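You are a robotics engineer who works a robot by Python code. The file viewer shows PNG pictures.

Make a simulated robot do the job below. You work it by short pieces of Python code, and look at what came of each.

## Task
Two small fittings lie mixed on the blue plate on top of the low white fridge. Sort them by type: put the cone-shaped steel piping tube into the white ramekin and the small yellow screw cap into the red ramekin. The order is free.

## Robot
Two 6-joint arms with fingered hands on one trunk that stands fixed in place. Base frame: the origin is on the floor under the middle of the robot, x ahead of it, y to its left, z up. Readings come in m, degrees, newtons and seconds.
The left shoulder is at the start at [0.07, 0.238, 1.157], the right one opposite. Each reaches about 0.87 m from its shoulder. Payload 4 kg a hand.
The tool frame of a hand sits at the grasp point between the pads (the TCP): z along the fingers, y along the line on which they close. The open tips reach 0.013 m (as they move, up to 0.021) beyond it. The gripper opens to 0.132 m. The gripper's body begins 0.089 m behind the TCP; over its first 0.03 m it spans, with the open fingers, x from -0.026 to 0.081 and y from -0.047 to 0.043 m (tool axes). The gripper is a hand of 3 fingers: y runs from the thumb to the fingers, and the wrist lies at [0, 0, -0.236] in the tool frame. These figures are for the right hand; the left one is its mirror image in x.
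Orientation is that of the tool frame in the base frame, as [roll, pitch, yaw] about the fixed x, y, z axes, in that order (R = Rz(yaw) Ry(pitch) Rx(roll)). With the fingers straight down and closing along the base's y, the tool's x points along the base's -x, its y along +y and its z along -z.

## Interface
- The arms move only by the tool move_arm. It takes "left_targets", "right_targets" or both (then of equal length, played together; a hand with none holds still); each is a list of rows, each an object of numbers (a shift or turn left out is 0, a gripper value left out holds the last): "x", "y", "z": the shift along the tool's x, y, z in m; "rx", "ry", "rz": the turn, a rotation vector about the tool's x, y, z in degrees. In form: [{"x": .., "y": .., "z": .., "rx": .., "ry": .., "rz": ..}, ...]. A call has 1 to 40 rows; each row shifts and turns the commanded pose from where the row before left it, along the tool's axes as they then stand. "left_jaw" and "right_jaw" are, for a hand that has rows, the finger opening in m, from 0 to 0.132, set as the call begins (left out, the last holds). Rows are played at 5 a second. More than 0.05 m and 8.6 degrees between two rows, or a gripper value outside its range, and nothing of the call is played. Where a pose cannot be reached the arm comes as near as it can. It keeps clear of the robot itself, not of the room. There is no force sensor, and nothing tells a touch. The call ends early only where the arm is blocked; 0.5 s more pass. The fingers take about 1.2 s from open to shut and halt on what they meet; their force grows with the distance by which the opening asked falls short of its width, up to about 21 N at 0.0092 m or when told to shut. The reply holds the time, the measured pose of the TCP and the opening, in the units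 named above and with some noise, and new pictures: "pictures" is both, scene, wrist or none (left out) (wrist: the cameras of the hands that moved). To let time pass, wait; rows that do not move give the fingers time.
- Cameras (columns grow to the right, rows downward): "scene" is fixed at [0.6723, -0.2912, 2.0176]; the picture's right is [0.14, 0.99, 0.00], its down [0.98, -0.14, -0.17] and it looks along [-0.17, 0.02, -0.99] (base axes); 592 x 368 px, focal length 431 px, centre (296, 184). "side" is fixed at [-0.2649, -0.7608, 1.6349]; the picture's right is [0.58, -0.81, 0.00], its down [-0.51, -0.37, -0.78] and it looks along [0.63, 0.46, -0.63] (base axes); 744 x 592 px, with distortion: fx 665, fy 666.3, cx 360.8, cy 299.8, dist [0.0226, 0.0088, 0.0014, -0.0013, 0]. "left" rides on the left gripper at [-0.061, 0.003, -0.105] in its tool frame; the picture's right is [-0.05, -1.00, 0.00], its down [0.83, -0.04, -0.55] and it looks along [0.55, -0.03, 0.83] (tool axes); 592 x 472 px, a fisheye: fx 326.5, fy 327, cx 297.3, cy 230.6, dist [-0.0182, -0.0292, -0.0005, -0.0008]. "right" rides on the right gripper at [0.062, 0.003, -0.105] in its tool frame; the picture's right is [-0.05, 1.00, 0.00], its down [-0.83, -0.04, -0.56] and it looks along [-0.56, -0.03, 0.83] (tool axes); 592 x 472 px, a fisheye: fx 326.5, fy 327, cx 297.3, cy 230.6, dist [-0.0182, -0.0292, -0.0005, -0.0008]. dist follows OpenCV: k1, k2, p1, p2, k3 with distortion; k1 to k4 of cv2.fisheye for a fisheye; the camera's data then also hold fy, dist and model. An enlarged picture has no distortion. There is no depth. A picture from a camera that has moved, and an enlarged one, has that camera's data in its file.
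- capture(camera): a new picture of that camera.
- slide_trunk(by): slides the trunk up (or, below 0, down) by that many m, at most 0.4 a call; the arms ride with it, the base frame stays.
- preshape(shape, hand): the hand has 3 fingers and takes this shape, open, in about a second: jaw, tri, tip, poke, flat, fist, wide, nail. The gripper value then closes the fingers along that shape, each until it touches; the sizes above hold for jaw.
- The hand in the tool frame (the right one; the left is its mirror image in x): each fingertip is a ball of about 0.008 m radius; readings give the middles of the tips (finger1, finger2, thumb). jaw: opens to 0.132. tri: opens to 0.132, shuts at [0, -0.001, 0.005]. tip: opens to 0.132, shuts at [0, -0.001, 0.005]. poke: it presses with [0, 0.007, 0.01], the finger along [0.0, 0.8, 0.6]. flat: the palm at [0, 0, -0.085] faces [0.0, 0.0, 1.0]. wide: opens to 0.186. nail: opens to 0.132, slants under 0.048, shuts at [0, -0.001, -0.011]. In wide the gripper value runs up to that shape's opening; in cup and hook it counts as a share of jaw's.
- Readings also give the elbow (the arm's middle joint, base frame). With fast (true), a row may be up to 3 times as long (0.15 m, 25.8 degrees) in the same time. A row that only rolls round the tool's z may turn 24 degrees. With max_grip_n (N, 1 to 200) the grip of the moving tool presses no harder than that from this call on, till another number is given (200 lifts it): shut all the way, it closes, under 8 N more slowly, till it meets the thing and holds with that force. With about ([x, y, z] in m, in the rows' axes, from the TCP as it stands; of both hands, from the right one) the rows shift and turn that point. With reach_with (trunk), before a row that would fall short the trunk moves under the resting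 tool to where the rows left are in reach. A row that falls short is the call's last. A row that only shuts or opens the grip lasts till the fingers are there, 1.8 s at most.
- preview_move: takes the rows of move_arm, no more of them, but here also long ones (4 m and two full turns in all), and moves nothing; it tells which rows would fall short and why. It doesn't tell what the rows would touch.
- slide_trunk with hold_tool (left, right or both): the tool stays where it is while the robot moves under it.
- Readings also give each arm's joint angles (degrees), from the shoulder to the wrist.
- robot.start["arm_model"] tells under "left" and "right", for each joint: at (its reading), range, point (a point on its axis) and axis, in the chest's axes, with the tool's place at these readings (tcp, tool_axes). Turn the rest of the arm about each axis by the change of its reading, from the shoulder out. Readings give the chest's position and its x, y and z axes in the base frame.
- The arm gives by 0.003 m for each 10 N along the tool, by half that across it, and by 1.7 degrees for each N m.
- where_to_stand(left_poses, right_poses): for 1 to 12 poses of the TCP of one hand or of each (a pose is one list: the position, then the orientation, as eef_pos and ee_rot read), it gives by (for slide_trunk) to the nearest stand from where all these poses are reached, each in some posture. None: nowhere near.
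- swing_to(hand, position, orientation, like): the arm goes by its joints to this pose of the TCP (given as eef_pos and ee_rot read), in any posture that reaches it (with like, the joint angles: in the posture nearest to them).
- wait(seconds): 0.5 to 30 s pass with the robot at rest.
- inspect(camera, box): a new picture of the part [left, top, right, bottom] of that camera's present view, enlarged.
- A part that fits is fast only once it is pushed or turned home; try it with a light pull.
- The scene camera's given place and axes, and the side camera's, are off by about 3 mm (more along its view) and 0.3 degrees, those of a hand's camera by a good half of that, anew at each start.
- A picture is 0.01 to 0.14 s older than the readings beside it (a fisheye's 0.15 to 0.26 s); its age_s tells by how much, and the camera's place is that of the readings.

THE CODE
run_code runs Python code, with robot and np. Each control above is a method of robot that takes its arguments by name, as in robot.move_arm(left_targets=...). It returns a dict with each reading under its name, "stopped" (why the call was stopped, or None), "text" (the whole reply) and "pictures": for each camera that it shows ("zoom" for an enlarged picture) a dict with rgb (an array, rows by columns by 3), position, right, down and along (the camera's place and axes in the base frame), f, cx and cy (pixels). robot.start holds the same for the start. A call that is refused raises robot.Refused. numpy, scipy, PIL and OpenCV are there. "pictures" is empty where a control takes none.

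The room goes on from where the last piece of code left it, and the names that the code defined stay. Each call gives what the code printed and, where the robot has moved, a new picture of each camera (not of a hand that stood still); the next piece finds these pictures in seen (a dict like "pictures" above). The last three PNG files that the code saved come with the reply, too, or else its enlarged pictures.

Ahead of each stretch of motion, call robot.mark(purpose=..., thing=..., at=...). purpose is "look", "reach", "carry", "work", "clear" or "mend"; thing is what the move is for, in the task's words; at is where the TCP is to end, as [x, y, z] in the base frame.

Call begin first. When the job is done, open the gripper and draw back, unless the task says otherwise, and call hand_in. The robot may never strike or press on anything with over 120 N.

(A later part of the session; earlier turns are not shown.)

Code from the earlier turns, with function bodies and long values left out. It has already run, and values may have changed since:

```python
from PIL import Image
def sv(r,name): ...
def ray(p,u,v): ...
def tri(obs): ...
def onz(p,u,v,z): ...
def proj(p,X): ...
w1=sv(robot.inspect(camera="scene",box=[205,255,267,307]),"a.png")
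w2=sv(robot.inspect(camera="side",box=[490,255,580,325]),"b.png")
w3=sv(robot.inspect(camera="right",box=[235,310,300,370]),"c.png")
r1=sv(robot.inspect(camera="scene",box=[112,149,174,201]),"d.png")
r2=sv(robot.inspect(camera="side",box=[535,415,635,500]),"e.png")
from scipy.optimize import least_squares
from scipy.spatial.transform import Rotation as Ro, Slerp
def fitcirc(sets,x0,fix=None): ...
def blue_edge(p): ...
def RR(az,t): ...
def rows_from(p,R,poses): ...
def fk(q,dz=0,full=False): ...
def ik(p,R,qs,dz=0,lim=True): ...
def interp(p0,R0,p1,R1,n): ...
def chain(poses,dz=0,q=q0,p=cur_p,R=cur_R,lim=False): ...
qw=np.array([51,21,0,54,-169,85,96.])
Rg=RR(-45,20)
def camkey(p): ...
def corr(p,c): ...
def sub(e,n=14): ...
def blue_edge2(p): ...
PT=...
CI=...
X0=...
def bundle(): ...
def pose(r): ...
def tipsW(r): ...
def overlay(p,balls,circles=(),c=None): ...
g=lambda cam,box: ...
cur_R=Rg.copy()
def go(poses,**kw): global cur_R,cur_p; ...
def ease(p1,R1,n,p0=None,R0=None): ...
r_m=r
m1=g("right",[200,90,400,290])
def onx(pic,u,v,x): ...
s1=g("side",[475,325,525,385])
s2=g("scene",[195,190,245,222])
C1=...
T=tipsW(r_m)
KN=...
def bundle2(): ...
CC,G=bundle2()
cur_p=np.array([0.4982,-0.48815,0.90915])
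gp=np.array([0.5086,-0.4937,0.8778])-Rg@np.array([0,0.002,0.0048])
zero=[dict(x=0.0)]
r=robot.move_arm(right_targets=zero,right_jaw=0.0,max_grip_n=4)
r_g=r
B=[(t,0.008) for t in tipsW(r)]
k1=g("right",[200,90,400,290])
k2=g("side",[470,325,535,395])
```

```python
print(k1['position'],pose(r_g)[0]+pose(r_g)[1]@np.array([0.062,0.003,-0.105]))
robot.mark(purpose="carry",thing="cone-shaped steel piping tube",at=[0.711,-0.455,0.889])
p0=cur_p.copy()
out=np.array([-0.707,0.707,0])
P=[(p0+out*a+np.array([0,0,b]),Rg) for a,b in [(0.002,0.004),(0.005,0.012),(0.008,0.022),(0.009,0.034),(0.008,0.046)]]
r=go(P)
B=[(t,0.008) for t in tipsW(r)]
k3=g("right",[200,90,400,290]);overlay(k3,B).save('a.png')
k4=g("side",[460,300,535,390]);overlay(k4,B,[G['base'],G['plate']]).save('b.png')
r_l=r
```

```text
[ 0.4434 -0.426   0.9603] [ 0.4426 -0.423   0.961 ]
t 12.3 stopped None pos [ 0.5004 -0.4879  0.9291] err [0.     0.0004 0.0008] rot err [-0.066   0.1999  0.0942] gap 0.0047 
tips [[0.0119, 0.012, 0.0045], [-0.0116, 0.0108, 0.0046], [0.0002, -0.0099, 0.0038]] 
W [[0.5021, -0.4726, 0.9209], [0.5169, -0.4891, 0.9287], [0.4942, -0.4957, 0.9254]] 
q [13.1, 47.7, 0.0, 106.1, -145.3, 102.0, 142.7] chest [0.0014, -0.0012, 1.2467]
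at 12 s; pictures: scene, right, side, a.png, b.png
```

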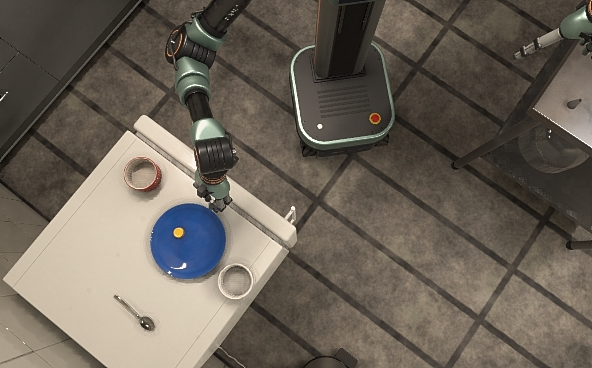

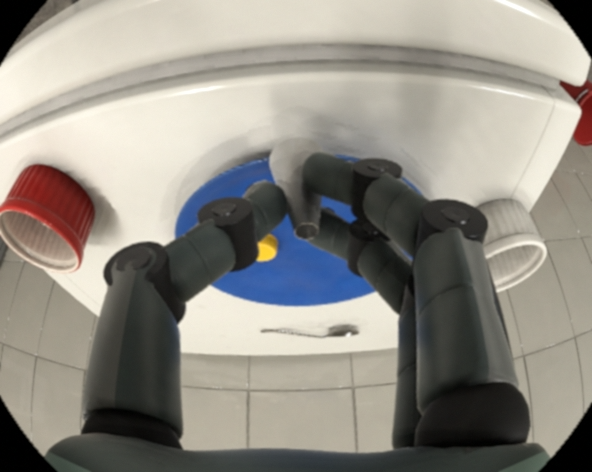

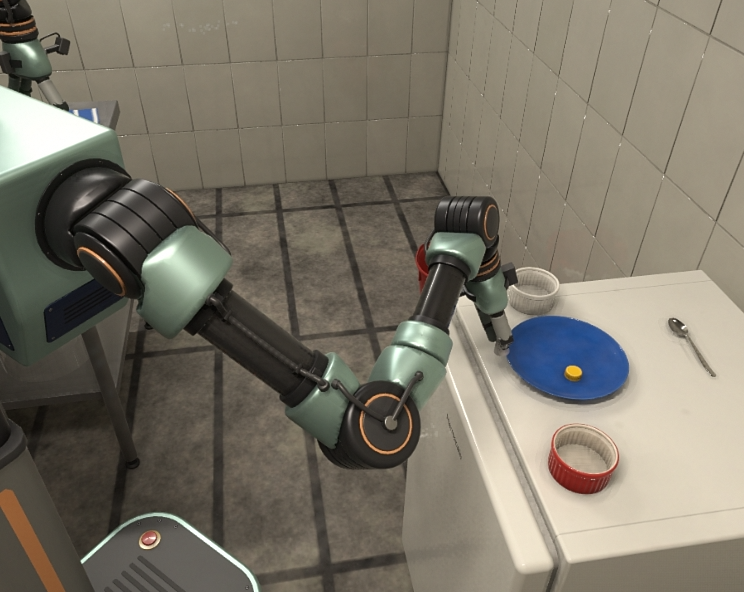

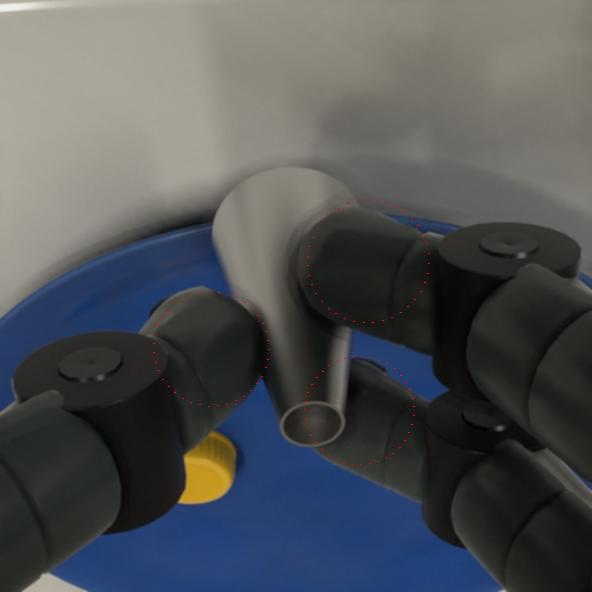

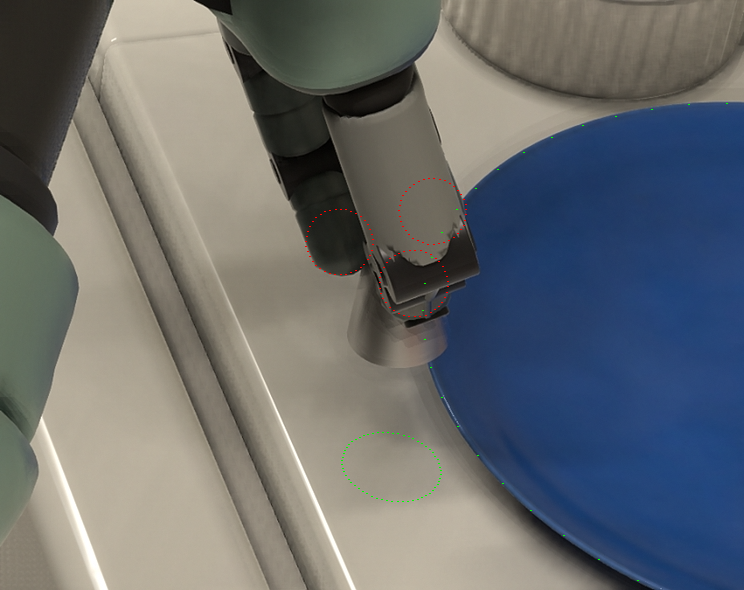

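```python
p,R=pose(r_l)
print('thumb DIP',onx(k3,91,364,0.011),'f1 DIP',onx(k3,509,244,0.022))
# cone pose in hand
def cone_res(x):
    base=x[:3];ax=np.array([x[3],x[4],1.0]);ax/=np.linalg.norm(ax);tip=base+ax*0.0429;o=[]
    oo,d=ray(corr(k3,CC),312,423.5);o+=list(np.cross(tip-oo,d))
    for pic,ps in ((k3,[(290,167),(213,230),(235,188),(340,183)]),(k4,[(348,335),(400,368),(445,348),(365,360)])):
        for u,v in ps:
            oo,d=ray(corr(pic,CC),u,v);X=oo+d*((base-oo)@ax)/(d@ax);o.append(np.linalg.norm(X-base)-0.0123)
    return np.array(o)*1000
s=least_squares(cone_res,[0.503,-0.487,0.897,0,0]);print(s.x,s.fun.round(1),'base-TCP',s.x[:3]-p)
cb_tool=R.T@(s.x[:3]-p);ca=np.array([s.x[3],s.x[4],1]);ca_tool=R.T@ca/np.linalg.norm(ca);print(cb_tool,ca_tool)
def finger_pts(gap):
    P=[];u=np.random.RandomState(0).normal(size=(120,3));u/=np.linalg.norm(u,axis=1)[:,None]
    for x,sg in ((0.012,1),(-0.012,1),(0,-1)):
        yt=gap/2+0.0085
        tip=np.array([x,sg*yt,0.005]);dip=np.array([x,sg*(0.0366+(yt-0.026)*0.8),-0.0186 if sg>0 else -0.020]);pip=np.array([x,sg*((0.045 if sg>0 else 0.049)+(yt-0.026)*0.45),-0.050])
        for t in np.linspace(0,1,6): P.append(tip+(dip-tip)*t+u*0.008);P.append(dip+(pip-dip)*t+u*0.009)
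        for c,rad,h in ((dip,0.0088,0.0105),(pip,0.0105,0.012)):
            for xx in (-h,0,h): P.append(np.array([c+[xx,rad*np.cos(a),rad*np.sin(a)] for a in np.linspace(0,6.28,24)]))
    return np.vstack(P)
def clear(p,R,gap,c,zr=0.8965,ri=0.0398):
    W=p+finger_pts(gap)@R.T;rr=np.hypot(W[:,0]-c[0],W[:,1]-c[1])
    a=ri-rr;b=W[:,2]-zr
    return np.where((a>0)&(b>0),np.hypot(a,b),np.maximum(a,b)).min()
Rw=RR(10,20);cw=G['white'][:2]
for gap in (0.005,0.02):
    for ox in (0,0.004,0.008,0.012):
        print(gap,ox,[round(clear(np.r_[cw,0.889]+ox*np.array([np.cos(.1745),np.sin(.1745),0])+oy*Rw[:,1],Rw,gap,cw),4) for oy in (-0.008,-0.005,-0.002,0,0.002)])
```

```text
thumb DIP [ 0.011  -0.0208 -0.0182] f1 DIP [ 0.022   0.0255 -0.0156]
[ 0.505  -0.4907  0.8979 -0.0565  0.1389] [-0.  -0.1  0.  -0.1 -0.1 -0.1 -0.1 -0.   0.1 -0.2  0.2] base-TCP [ 0.0046 -0.0028 -0.0312]
[0.0057 0.0012 0.0311] [-0.2064  0.0591 -0.9767]
0.005 0 [np.float64(0.0009), np.float64(0.0011), np.float64(0.0), np.float64(-0.0015), np.float64(-0.002)]
0.005 0.004 [np.float64(0.0012), np.float64(0.0031), np.float64(0.0013), np.float64(0.0001), np.float64(-0.0008)]
0.005 0.008 [np.float64(0.0019), np.float64(0.0037), np.float64(0.0035), np.float64(0.0018), np.float64(0.0001)]
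0.005 0.012 [np.float64(0.0023), np.float64(0.0041), np.float64(0.0053), np.float64(0.0036), np.float64(0.0018)]
0.02 0 [np.float64(-0.0011), np.float64(-0.002), np.float64(-0.0031), np.float64(-0.0038), np.float64(-0.0045)]
0.02 0.004 [np.float64(-0.0011), np.float64(0.0), np.float64(-0.002), np.float64(-0.0026), np.float64(-0.0038)]
0.02 0.008 [np.float64(-0.0011), np.float64(0.0008), np.float64(-0.0005), np.float64(-0.002), np.float64(-0.0025)]
0.02 0.012 [np.float64(-0.0015), np.float64(0.0005), np.float64(0.0001), np.float64(-0.0008), np.float64(-0.002)]
at 12 s; pictures: none, as the robot has not moved
```

```python
Rw=RR(5,18)@Ro.from_euler('x',-3.4,degrees=True).as_matrix()
print('cone axis',Rw@ca_tool,'base',Rw@cb_tool)
fw=np.array([np.cos(np.radians(5)),np.sin(np.radians(5)),0]);lf=np.array([-fw[1],fw[0],0])
for gap in (0.005,0.013):
    for ox in (0.004,0.008,0.012):
        print(gap,ox,[float(round(clear(np.r_[cw,0.8886]+ox*fw+oy*lf,Rw,gap,cw),4)) for oy in (-0.006,-0.004,-0.002,0,0.002)])
pw=np.r_[cw,0.8886]+0.009*fw-0.002*lf
print(pw,ik(pw,Rw,qw,0.09,False),ik(pw+[0,0,0.05],Rw,qw,0.09,False))
def bez(ctrl,R0,R1,n,rs=(0,1)):
    ctrl=[np.array(c,float) for c in ctrl];sl=Slerp([0,1],Ro.from_matrix([R0,R1]))
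    def pt(s):
        c=ctrl
        while len(c)>1: c=[a*(1-s)+b*s for a,b in zip(c[:-1],c[1:])]
        return c[0]
    ss=np.linspace(0,1,200);PP=np.array([pt(s) for s in ss]);L=np.r_[0,np.cumsum(np.linalg.norm(np.diff(PP,axis=0),axis=1))];L/=L[-1]
    S=np.arange(1,n+1)/n;S=0.35*S+0.65*(3*S**2-2*S**3)
    return [(pt(np.interp(s,L,ss)),sl(float(np.clip((s-rs[0])/(rs[1]-rs[0]),0,1))).as_matrix()) for s in S]
ph2=pw+np.array([-0.002,0,0.048])
P=bez([cur_p,cur_p+[0.02,0.004,0.03],ph2+[-0.02,0,0.025],ph2],cur_R,Rw,14)
print(np.array([p for p,_ in P]))
print(robot.preview_move(right_targets=rows_from(cur_p,cur_R,P+ease(pw,Rw,5,ph2,Rw)))['text'])
```

```text
cone axis [-0.1058 -0.0082  0.9944] base [ 0.0039  0.0034 -0.0312]
0.005 0.004 [0.0009, 0.0024, 0.003, 0.0014, 0.0003]
0.005 0.008 [0.0014, 0.0031, 0.0045, 0.0035, 0.0019]
0.005 0.012 [0.0017, 0.0034, 0.0049, 0.0047, 0.0035]
0.013 0.004 [-0.0008, 0.0006, 0.0006, 0.0002, -0.0014]
0.013 0.008 [-0.0001, 0.0006, 0.002, 0.0009, 0.0005]
0.013 0.012 [0.0002, 0.0007, 0.0024, 0.0025, 0.0008]
[ 0.7201 -0.4564  0.8886] (array([  71.1376,   22.0143,    0.    ,   10.7615, -161.1506,   68.8407,
         59.8222]), np.float64(0.9108161842538505)) (array([  66.6686,   22.9449,    0.    ,   28.0121, -160.277 ,   81.5212,
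         63.9894]), np.float64(3.008283096994778e-13))
[[ 0.506  -0.4873  0.9337]
 [ 0.5163 -0.4855  0.939 ]
 [ 0.5304 -0.4832  0.9435]
 [ 0.5473 -0.4805  0.9472]
 [ 0.5664 -0.4774  0.95  ]
 [ 0.5869 -0.4743  0.952 ]
 [ 0.6081 -0.471   0.953 ]
 [ 0.6293 -0.4678  0.9533]
 [ 0.6499 -0.4648  0.9527]
 [ 0.6692 -0.4621  0.9512]
 [ 0.6865 -0.4598  0.9488]
 [ 0.701  -0.4579  0.9455]
 [ 0.7119 -0.4568  0.9413]
 [ 0.7181 -0.4564  0.9366]]
every row is in reach
right fingertips at the last pose, as now bent (base frame): [[0.71, -0.444, 0.881], [0.733, -0.443, 0.888], [0.723, -0.465, 0.884]]
at 12 s; pictures: scene, side
```

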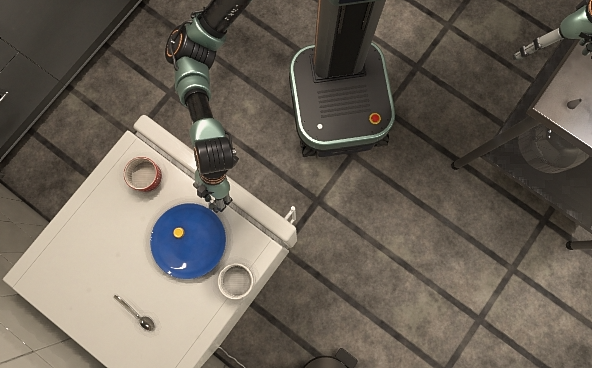

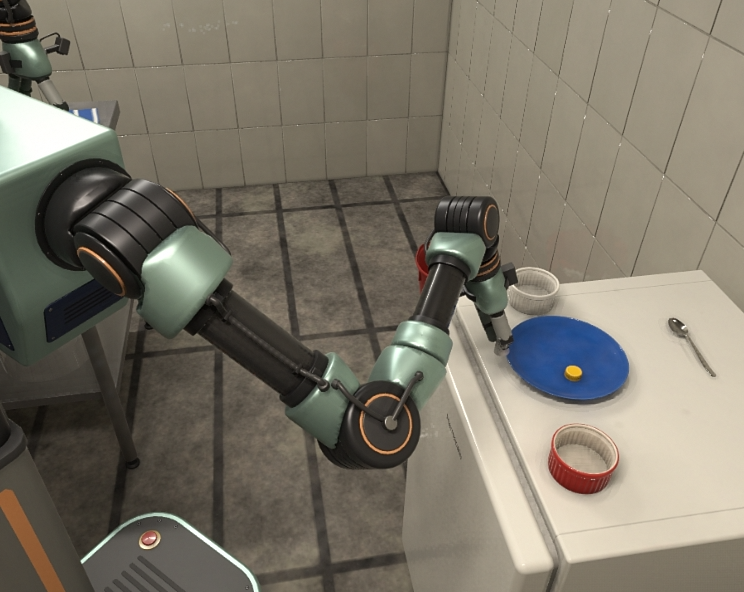

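```python
Rw=RR(0,21)@Ro.from_euler('x',-3.4,degrees=True).as_matrix()
fw=np.array([1.,0,0]);lf=np.array([0,1.,0])
for gap in (0.013,):
    for ox in (0.008,0.011,0.014):
        print(gap,ox,[float(round(clear(np.r_[cw,0.889]+ox*fw+oy*lf,Rw,gap,cw),4)) for oy in (-0.006,-0.004,-0.002,0,0.002)])
pw=np.r_[cw,0.889]+0.011*fw-0.002*lf
qa,ea=ik(pw,Rw,qw,0.09,False);print(pw,qa,ea,Rw@cb_tool)
ph2=pw+np.array([-0.006,0,0.046])
P=bez([cur_p,cur_p+[0.02,0.004,0.03],ph2+[-0.02,0,0.025],ph2],cur_R,Rw,14)
t=robot.preview_move(right_targets=rows_from(cur_p,cur_R,P+ease(pw,Rw,5,ph2,Rw)))['text'];print(t)
if 'every row is in reach' in t and qa[3]>25 and qa[4]>-162:
    r=go(P);r_w=r
    B=[(t,0.008) for t in tipsW(r)]
    n1=g("right",[160,60,440,340]);overlay(n1,B,[G['white']]).save('a.png')
    n2=g("side",[485,235,580,325]);overlay(n2,B,[G['white']]).save('b.png')
    n3=g("scene",[195,245,275,315]);overlay(n3,B,[G['white']]).save('c.png')
```

```text
0.013 0.008 [-0.0002, 0.0003, 0.0019, 0.0006, -0.0005]
0.013 0.011 [0.0001, 0.0004, 0.0023, 0.0018, 0.0001]
0.013 0.014 [0.0002, 0.0005, 0.0022, 0.0014, 0.0005]
[ 0.7219 -0.4572  0.889 ] [  59.6321   22.6664    0.       31.1742 -158.337    74.184    68.8849] 5.703030244157215e-10 [ 0.0058  0.003  -0.031 ]
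every row is in reach
right fingertips at the last pose, as now bent (base frame): [[0.713, -0.444, 0.881], [0.736, -0.445, 0.889], [0.725, -0.466, 0.885]]
t 15.6 stopped None pos [ 0.7182 -0.4554  0.9352] err [0.0023 0.0018 0.0002] rot err [ 0.1    -0.1997 -0.0117] gap 0.0045 
tips [[0.0119, 0.012, 0.0045], [-0.0116, 0.0108, 0.0046], [0.0002, -0.0099, 0.0038]] 
W [[0.7085, -0.4432, 0.9274], [0.7305, -0.4444, 0.9357], [0.7196, -0.4651, 0.9311]] 
q [57.3, 24.1, 0.0, 43.8, -157.5, 83.8, 72.4] chest [0.0031, 0.0003, 1.2463]
at 16 s; pictures: scene, right, side, a.png, b.png, c.png
```

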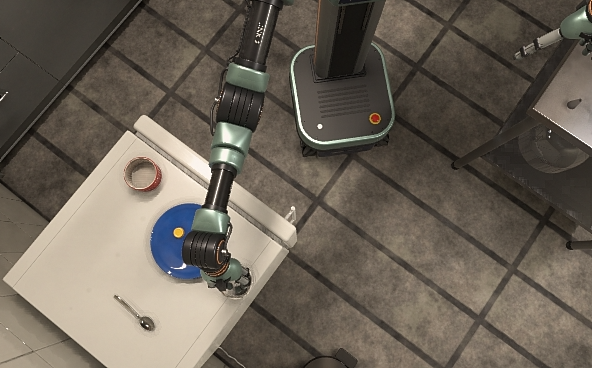

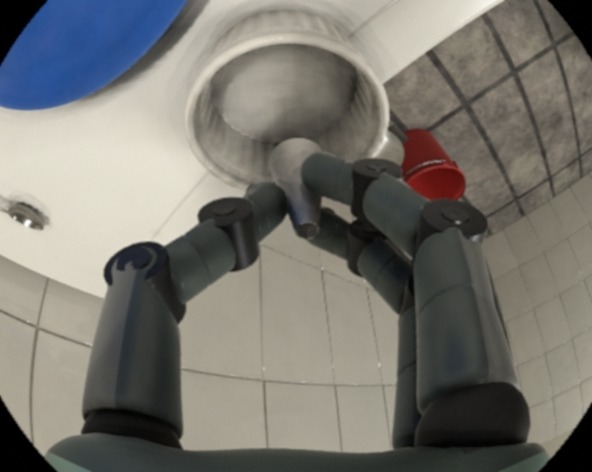

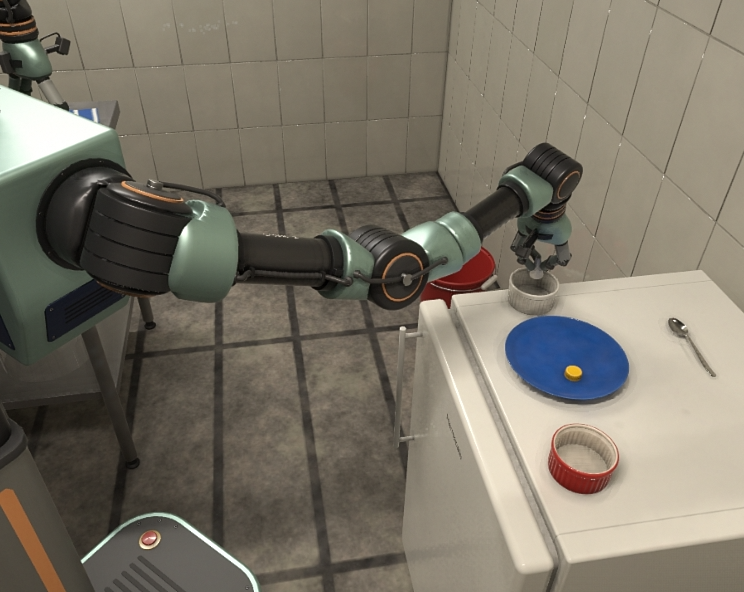

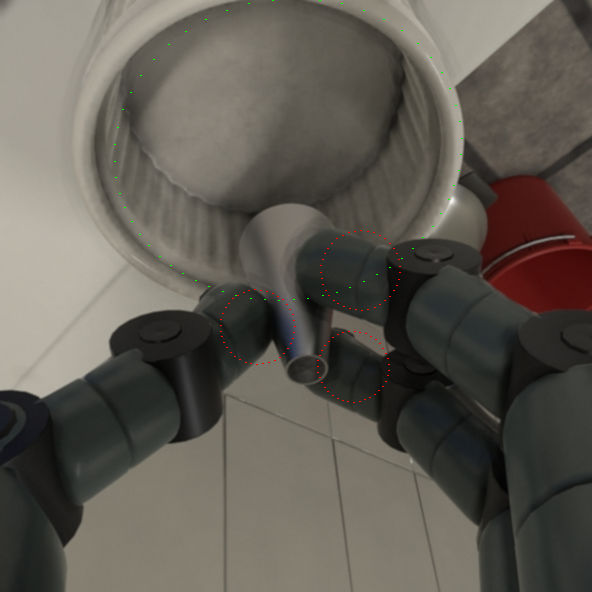

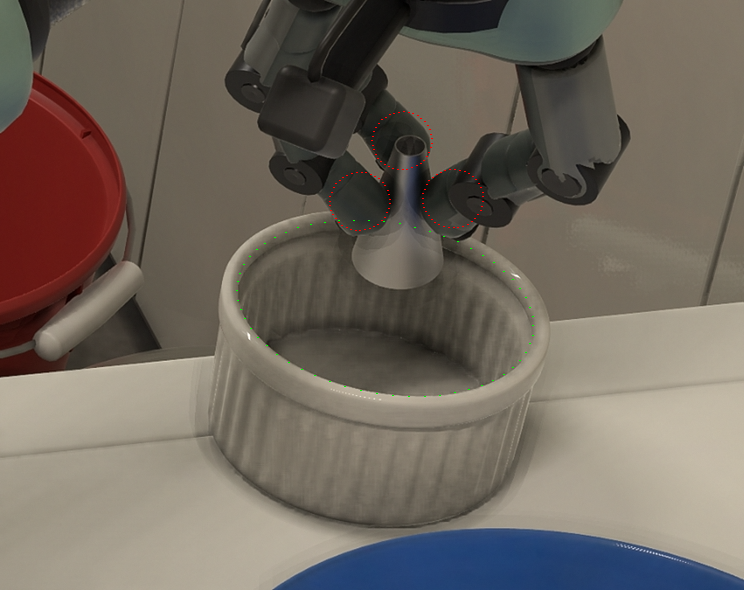

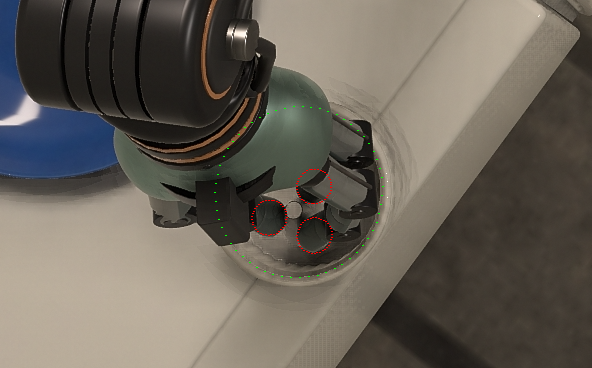

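```python
n1=g("right",[160,0,420,260]);overlay(n1,B,[G['white']]).save('a.png');print({k:v for k,v in n1.items() if k!='rgb'})
n2=g("side",[495,245,570,320]);overlay(n2,B,[G['white']]).save('b.png')
print(robot.capture(camera='right')['text'])
```

```text
{'position': array([ 0.6227, -0.4615,  1.0104]), 'right': array([0.0284, 0.997 , 0.071 ]), 'down': array([ 0.5764, -0.0744,  0.8138]), 'along': array([ 0.8167,  0.0178, -0.5767]), 'f': 547.3, 'cx': 315.7, 'cy': 534.2, 'age_s': 0.235}
taken
at 16 s; pictures: a.png, b.png
```

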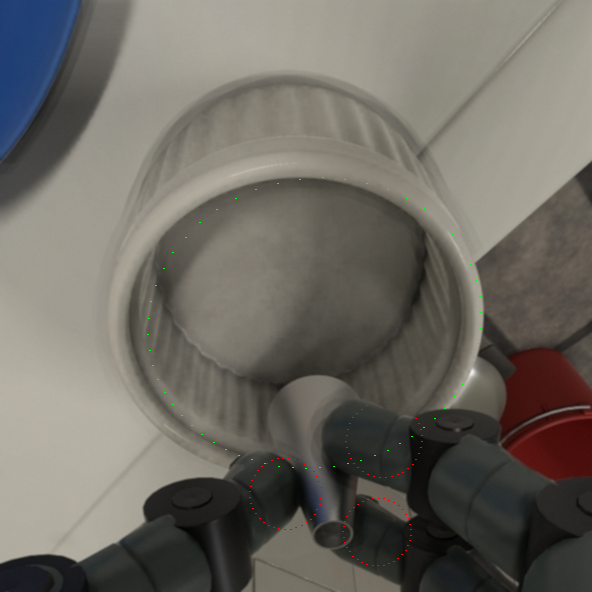

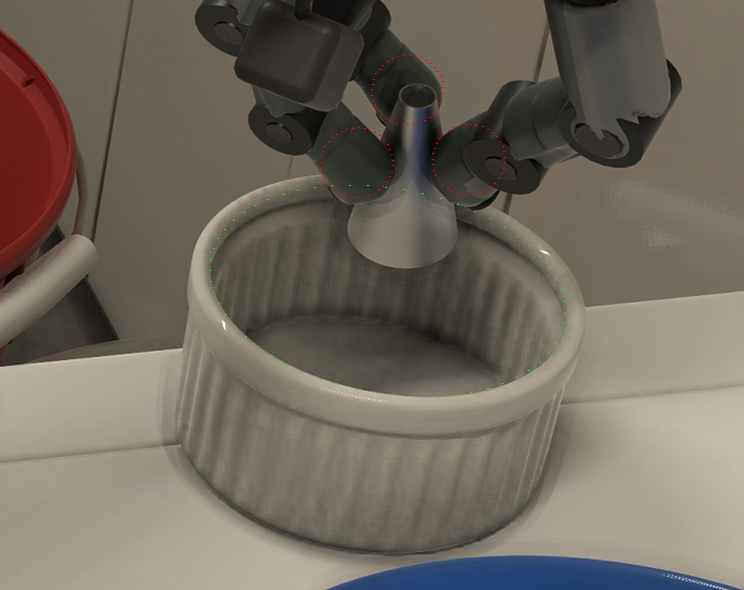

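```python
c=lambda p:corr(p,CC)
print('white floor',fitcirc([(c(w1),[(203,180),(222,243),(300,286),(370,262),(225,122),(300,79)]),(c(w2),[(225,270),(305,255),(400,270),(485,320)]),(c(w3),[(195,295),(300,333),(395,315)])],[0.708,-0.454,0.857,0.04]))
print('red floor',fitcirc([(c(r1),[(216,190),(230,250),(250,122),(320,96)]),(c(r2),[(178,237),(300,203),(420,235),(500,305),(528,375)])],[0.396,-0.669,0.857,0.04]))
print('white base',fitcirc([(c(w2),[(150,385),(200,460),(380,506),(500,465)]),(c(w3),[(300,128),(175,175),(420,165)])],[0.708,-0.454,0.852,0.04]))
p,R=pose(r_w)
n1c=dict(n1);n1c['position']=p+R@np.array([0.062,0.003,-0.105])
print('rim hand',fitcirc([(c(n1c),[(131,320),(300,179),(462,315),(165,230),(420,222)])],[0.708,-0.454,0.895,0.04],{3:0.0405}))
print('floor hand',fitcirc([(c(n1c),[(158,285),(190,343),(235,374),(395,335),(422,270)])],[0.708,-0.454,0.857,0.04],{3:0.0385}))
def cone_res(x):
    base=x[:3];ax=np.array([x[3],x[4],1.0]);ax/=np.linalg.norm(ax);tip=base+ax*0.0429;o=[]
    for pic,u,v in ((n2,418,96),(n3,293.5,210)):
        oo,d=ray(corr(pic,CC),u,v);o+=list(np.cross(tip-oo,d))
    for pic,ps in ((n2,[(348,228),(405,268),(457,238),(365,255)]),(n1c,[(315,376),(268,420)])):
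        for u,v in ps:
            oo,d=ray(corr(pic,CC),u,v);X=oo+d*((base-oo)@ax)/(d@ax);o.append(np.linalg.norm(X-base)-0.0123)
    return np.array(o)*1000
s=least_squares(cone_res,[0.723,-0.453,0.904,0,0]);print(s.x,s.fun.round(1),'base-TCP',s.x[:3]-p)
```

```text
white floor (array([ 0.711 , -0.4558,  0.8582,  0.0378]), np.float64(0.0010492311943225974))
red floor (array([ 0.3973, -0.6719,  0.8582,  0.0384]), np.float64(0.0005048205351619317))
white base (array([ 0.7084, -0.4561,  0.851 ,  0.0418]), np.float64(0.0014506294642793044))
rim hand (array([ 0.7105, -0.4565,  0.8942,  0.0405]), np.float64(0.0005513838199894816))
floor hand (array([ 0.7116, -0.4568,  0.8569,  0.0385]), np.float64(0.0001306457824081439))
[ 0.7237 -0.4527  0.9026 -0.156   0.0322] [-0.1  0.2 -0.1  0.1 -0.1  0.   0.5 -0.  -0.3 -0.1 -0.3  0.7] base-TCP [ 0.0055  0.0027 -0.0326]
at 16 s; pictures: none, as the robot has not moved
```

```python
cur_p=np.array([0.7178,-0.4559,0.9350])
cw=np.array([0.7108,-0.4557])
pw=np.r_[cw,0.8915]+[0.009,-0.002,0]
print(clear(pw,Rw,0.005,cw),clear(pw,Rw,0.015,cw))
r=go(ease(pw,Rw,7))
r=robot.move_arm(right_targets=[dict(x=0.0)]*2,right_jaw=0.015)
print(r['right_eef_pos'],r['right_finger_gap'],r['right_fingertips'],r['stopped'])
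B=[(t,0.008) for t in tipsW(r)]
n1=g("right",[160,60,440,340]);overlay(n1,B,[G['white']]).save('a.png')
n2=g("side",[495,245,570,320]);overlay(n2,B,[G['white']]).save('b.png')
```

```text
0.005901561289654456 0.0029161326176835884
t 17.5 stopped None pos [ 0.7191 -0.4583  0.8917] err [-0.0007 -0.0006  0.0002] rot err [ 0.0642  0.0055 -0.0932] gap 0.0045 
tips [[0.0119, 0.012, 0.0045], [-0.0116, 0.0108, 0.0046], [0.0002, -0.0099, 0.0038]] 
W [[0.7093, -0.4461, 0.8839], [0.7313, -0.4472, 0.8922], [0.7205, -0.468, 0.8876]] 
q [57.2, 23.3, 0.0, 36.3, -157.6, 76.6, 70.0] chest [0.0027, 0.0006, 1.2463]
[0.7206, -0.4585, 0.8915] 0.013 [[0.0125, 0.0161, 0.0043], [-0.0109, 0.0154, 0.0057], [0.0, -0.0157, 0.0057]] None
at 19 s; pictures: scene, right, side, a.png, b.png
```

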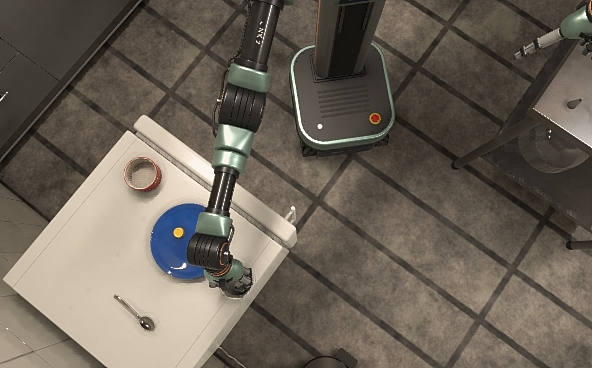

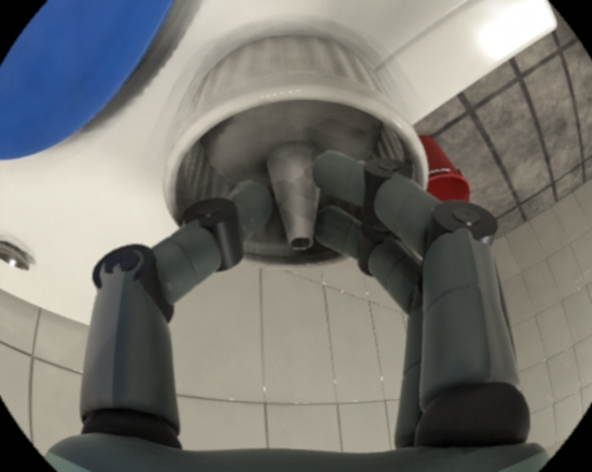

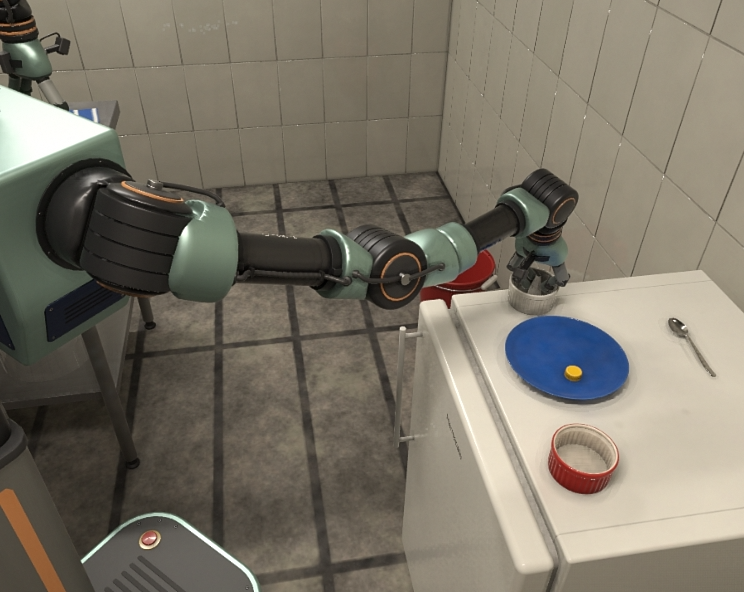

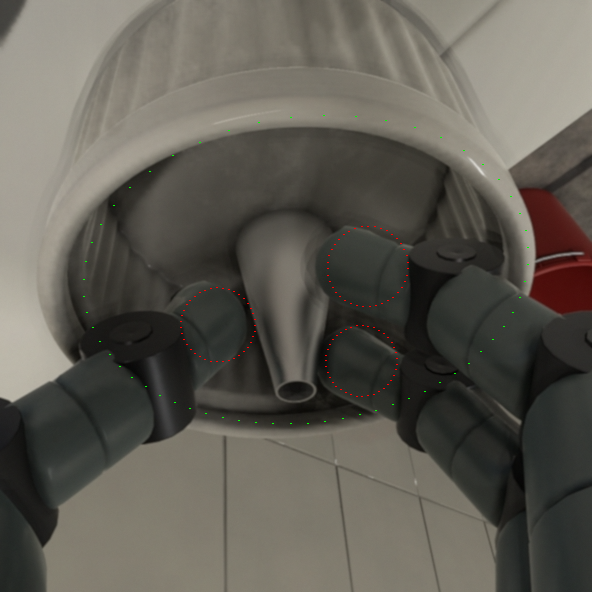

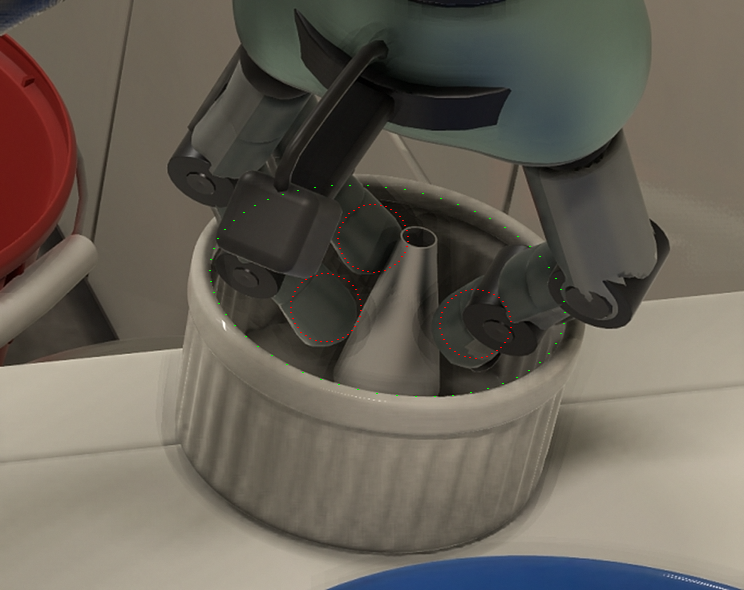

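```python
Rc=RR(0,0)
cap=np.array([0.5644,-0.5956,0.857])
up=cur_p+np.array([0.003,0,0.036])
P1=[(cur_p+(up-cur_p)*s,cur_R) for s in (0.15,0.4,0.7,1.0)]
hc=cap+np.array([0,-0.0018,0.043])
P2=bez([up,up+[-0.01,-0.01,0.025],hc+[0.012,0.012,0.06],hc],Rw,Rc,13,rs=(0.1,0.92))
print(np.array([p for p,_ in P2]))
t=robot.preview_move(right_targets=rows_from(cur_p,cur_R,P1+P2+ease(cap+[0,0,0.0135],Rc,4,hc,Rc)))['text'];print(t)
q=np.array(r['right_joint angles'])
for p_,R_ in P1+P2:
    q,e=ik(p_,R_,q,0.09,False);print(np.round(q),round(e,1))
```

```text
[[ 0.718  -0.4621  0.9332]
 [ 0.7089 -0.4703  0.9381]
 [ 0.6965 -0.4812  0.942 ]
 [ 0.6818 -0.4941  0.9446]
 [ 0.6654 -0.5085  0.9459]
 [ 0.648  -0.5236  0.9458]
 [ 0.6303 -0.539   0.9441]
 [ 0.6132 -0.5541  0.9407]
 [ 0.5973 -0.568   0.9352]
 [ 0.5836 -0.5801  0.9276]
 [ 0.5731 -0.5894  0.9181]
 [ 0.5669 -0.595   0.908 ]
 [ 0.5644 -0.5974  0.9   ]]
every row is in reach
right fingertips at the last pose, as now bent (base frame): [[0.552, -0.58, 0.865], [0.576, -0.581, 0.865], [0.564, -0.612, 0.865]]
[  59.   23.    0.   34. -158.   76.   70.] 0.0
[  59.   23.    0.   35. -158.   77.   70.] 0.0
[  60.   23.    0.   36. -158.   79.   70.] 0.0
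[  60.   23.    0.   37. -159.   80.   71.] 0.0
[  59.   24.    0.   39. -158.   82.   71.] 0.0
[  57.   26.    0.   43. -156.   84.   71.] 0.0
[  57.   27.    0.   45. -156.   87.   71.] 0.0
[  57.   28.    0.   45. -156.   90.   70.] 0.0
[  56.   30.    0.   46. -156.   93.   70.] 0.0
[  56.   32.    0.   46. -156.   95.   69.] 0.0
[  56.   33.    0.   46. -156.   97.   67.] 0.0
[  56.   35.    0.   45. -157.   99.   66.] 0.0
[  55.   36.    0.   43. -157.  100.   65.] 0.0
[  55.   37.    0.   42. -158.  100.   63.] 0.0
[  56.   37.    0.   39. -160.  100.   62.] 0.0
[  55.   38.    0.   38. -159.   99.   61.] 0.0
[  54.   38.    0.   38. -159.   98.   61.] 0.0
at 19 s; pictures: scene, side
```

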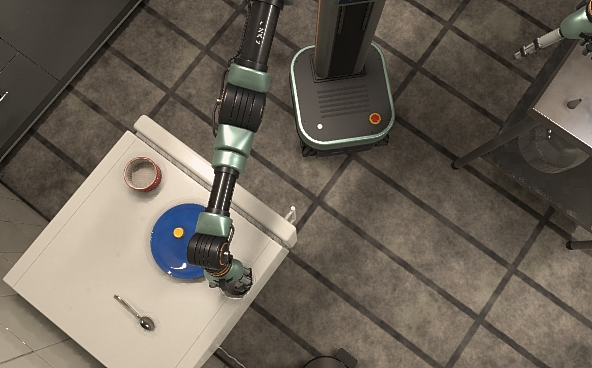

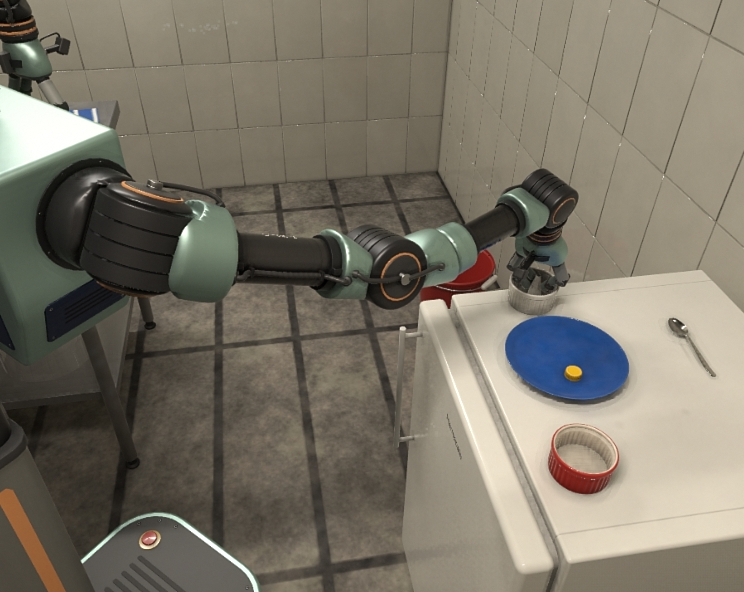

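```python
robot.mark(purpose="clear",thing="cone-shaped steel piping tube",at=[float(v) for v in up])
r=go(P1)
robot.mark(purpose="reach",thing="small yellow screw cap",at=[0.5644,-0.5974,0.8705])
r=go(P2,right_jaw=0.042);r_c=r
B=[(t,0.008) for t in tipsW(r)]
circ=[G['capb'],list(G['cap'])+[0.012]]
c1=g("right",[190,80,400,290]);overlay(c1,B,circ).save('a.png')
c2=g("side",[530,320,620,400]);overlay(c2,B,circ).save('b.png')
c3=g("side",[495,250,570,320]);overlay(c3,[],[G['white']]).save('c.png')
print(c1['position'],pose(r)[0]+pose(r)[1]@np.array([0.062,0.003,-0.105]))
```

```text
t 20.1 stopped None pos [ 0.7223 -0.4576  0.9281] err [-0.0005  0.0001  0.0006] rot err [ 0.1642  0.0054 -0.0932] gap 0.0129 
tips [[0.0125, 0.0161, 0.0043], [-0.0109, 0.0154, 0.0057], [0.0, -0.0157, 0.0057]] 
W [[0.7118, -0.4413, 0.9205], [0.7342, -0.4419, 0.9275], [0.7247, -0.473, 0.922]] 
q [59.0, 23.6, 0.0, 39.6, -158.2, 81.5, 71.3] chest [0.0029, 0.0005, 1.2463]
t 23.2 stopped None pos [ 0.5634 -0.5964  0.8985] err [-0.001   0.001  -0.0015] rot err [-0.1    -0.1    -0.0001] gap 0.04 
tips [[0.0114, 0.0292, 0.0054], [-0.012, 0.0293, 0.005], [-0.0005, -0.0301, 0.0053]] 
W [[0.552, -0.5672, 0.8931], [0.5754, -0.5671, 0.8936], [0.5639, -0.6265, 0.8931]] 
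q [53.1, 38.3, 0.0, 39.5, -157.7, 98.2, 61.1] chest [0.0028, 0.0, 1.2463]
[ 0.5024 -0.5968  1.004 ] [ 0.5012 -0.5936  1.0034]
at 23 s; pictures: scene, right, side, a.png, b.png, c.png
```

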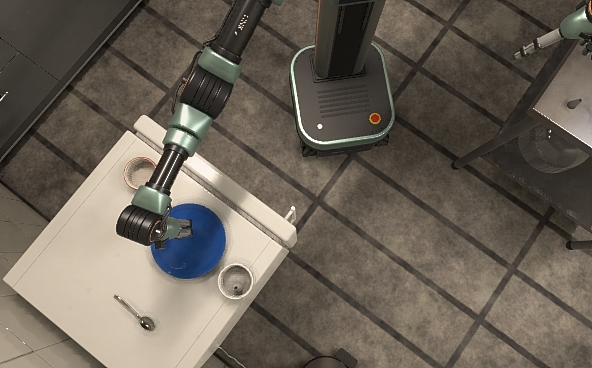

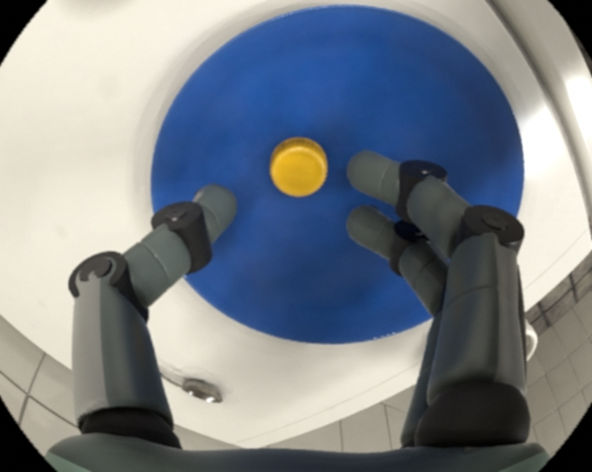

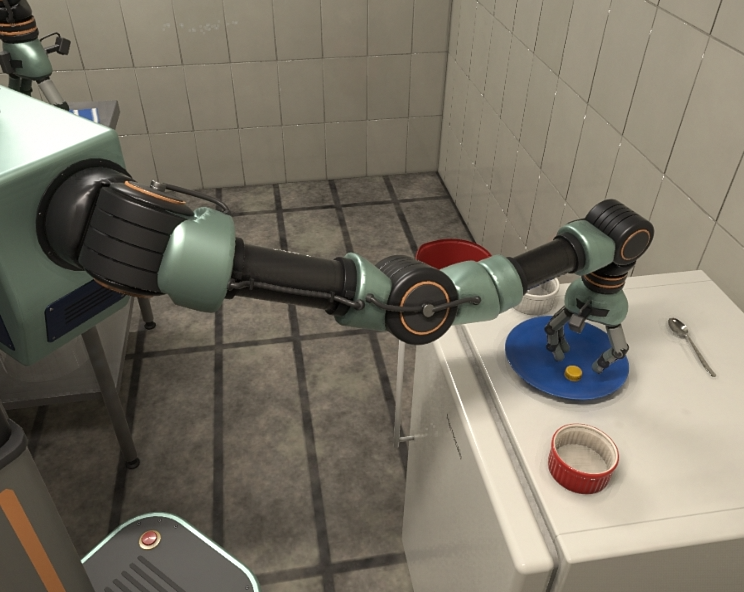

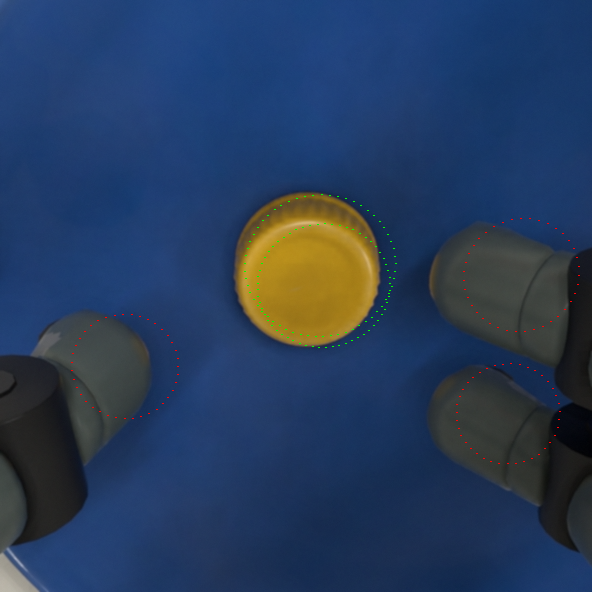

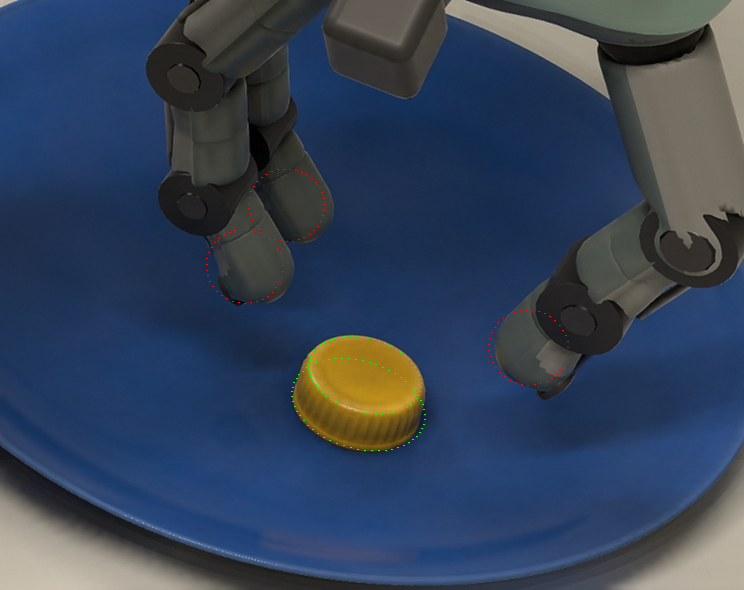

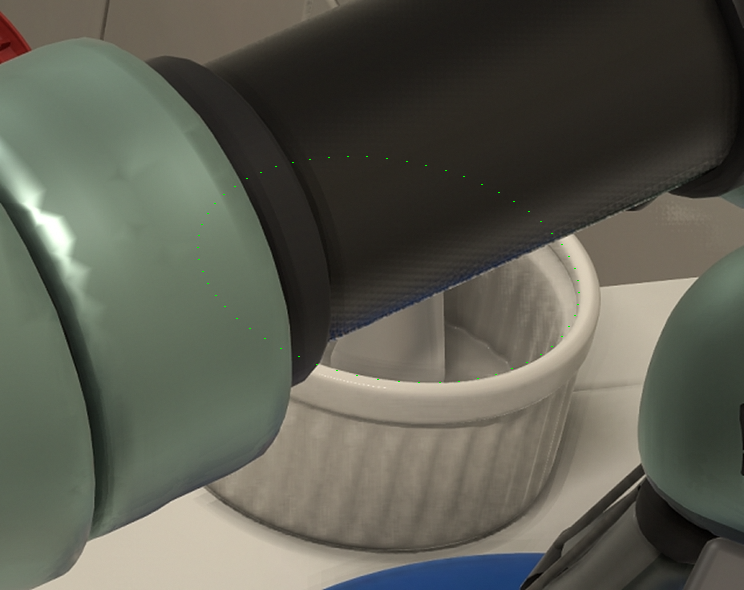

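```python
cur_p=np.array([0.5639,-0.5977,0.8991])
gc=np.array([0.5644,-0.5972,0.8708])
r=go(ease(gc,Rc,5))
r=robot.move_arm(right_targets=zero,right_jaw=0.0,max_grip_n=5)
print(r['right_eef_pos'],r['right_finger_gap'],r['right_fingertips'],r['stopped'])
B=[(t,0.008) for t in tipsW(r)]
d1=g("right",[190,90,400,300]);overlay(d1,[]).save('a.png')
d2=g("side",[535,330,615,405]);overlay(d2,B,circ).save('b.png')
```

```text
t 24.5 stopped None pos [ 0.5643 -0.5982  0.872 ] err [-0.0001 -0.001   0.0012] rot err [-0.1    -0.1    -0.0001] gap 0.04 
tips [[0.0114, 0.0292, 0.0054], [-0.012, 0.0293, 0.005], [-0.0005, -0.0301, 0.0053]] 
W [[0.5529, -0.569, 0.8666], [0.5763, -0.5689, 0.8671], [0.5648, -0.6283, 0.8666]] 
q [53.4, 37.1, 0.0, 34.4, -158.6, 93.4, 60.1] chest [0.0027, 0.0, 1.2463]
[0.5641, -0.5985, 0.872] 0.0192 [[0.0116, 0.0193, 0.0044], [-0.0123, 0.0188, 0.005], [0.0002, -0.0168, 0.0037]] None
at 26 s; pictures: scene, right, side, a.png, b.png
```

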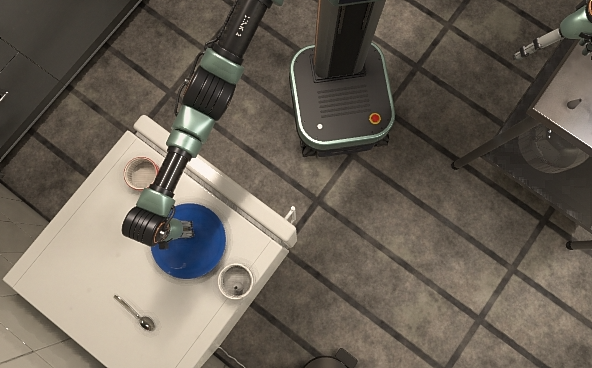

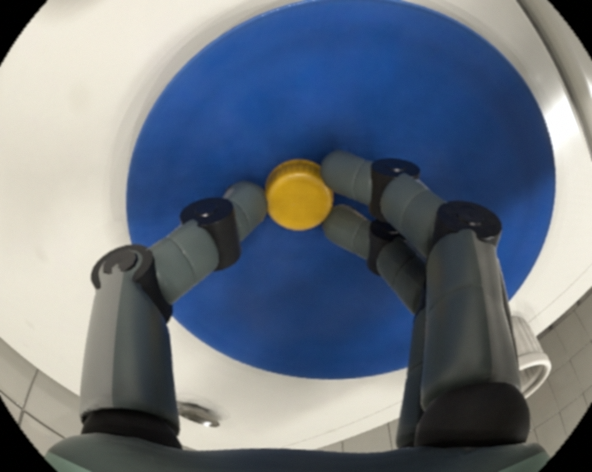

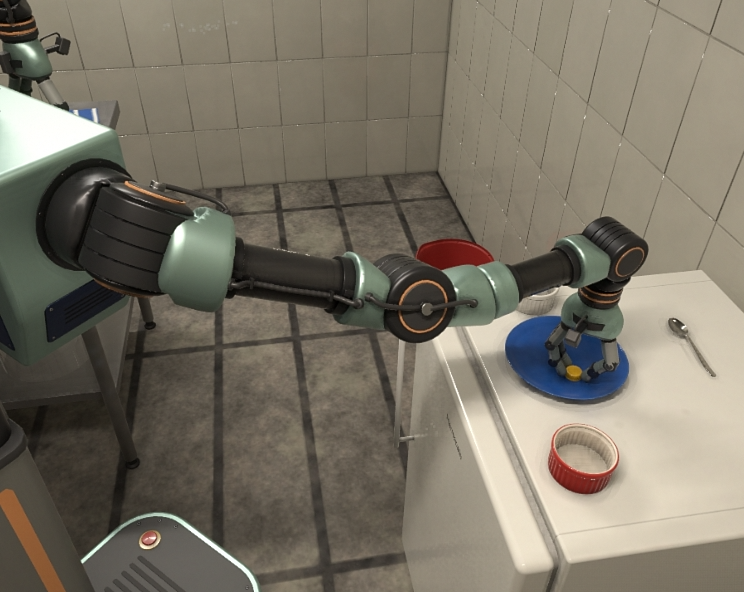

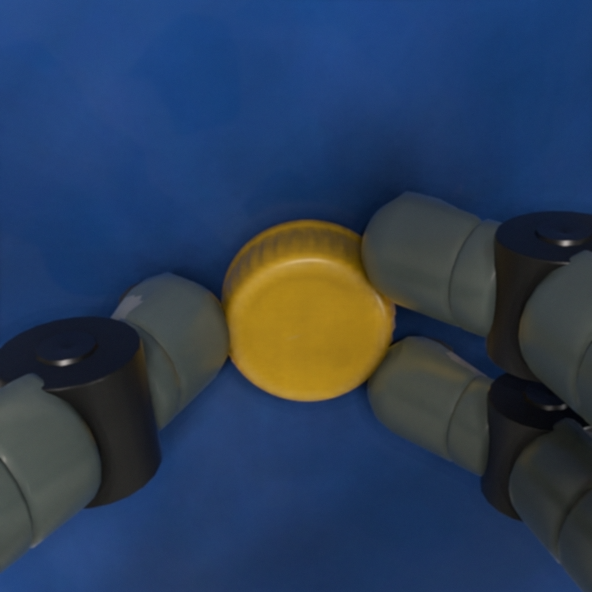

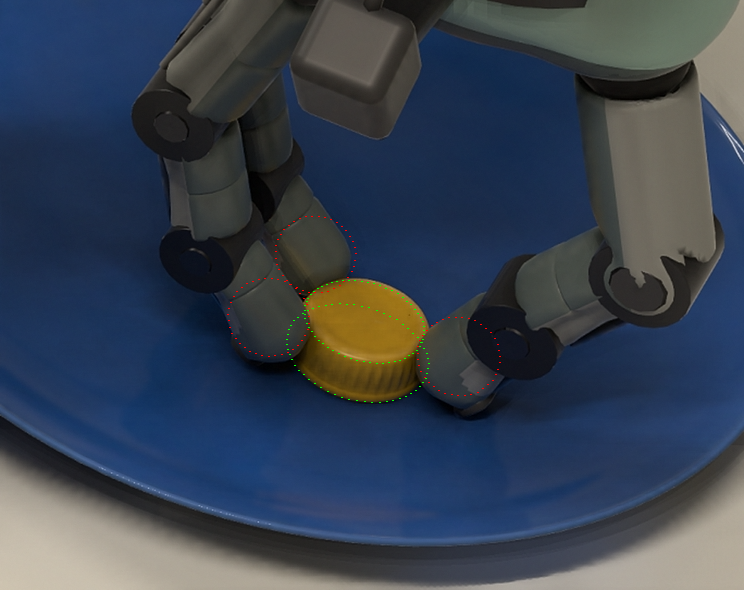

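```python
robot.mark(purpose="carry",thing="small yellow screw cap",at=[0.397,-0.672,0.882])
p0=cur_p.copy()
r=go([(p0+[0,0,b],Rc) for b in (0.004,0.011,0.019,0.027,0.035)]);r_cl=r
B=[(t,0.008) for t in tipsW(r)]
d3=g("right",[150,90,450,390]);overlay(d3,[]).save('a.png')
d4=g("side",[535,310,625,395]);overlay(d4,B,circ).save('b.png')
```

```text
t 27.3 stopped None pos [ 0.5639 -0.5979  0.908 ] err [-0.0005 -0.0007  0.0022] rot err [-0.1    -0.1    -0.0001] gap 0.0181 
tips [[0.0116, 0.0193, 0.0044], [-0.0123, 0.0188, 0.005], [0.0002, -0.0168, 0.0037]] 
W [[0.5523, -0.5786, 0.9036], [0.5762, -0.5791, 0.9031], [0.5637, -0.6147, 0.9043]] 
q [53.5, 38.4, 0.0, 40.2, -157.8, 99.2, 61.3] chest [0.0026, -0.0001, 1.2463]
at 27 s; pictures: scene, right, side, a.png, b.png
```

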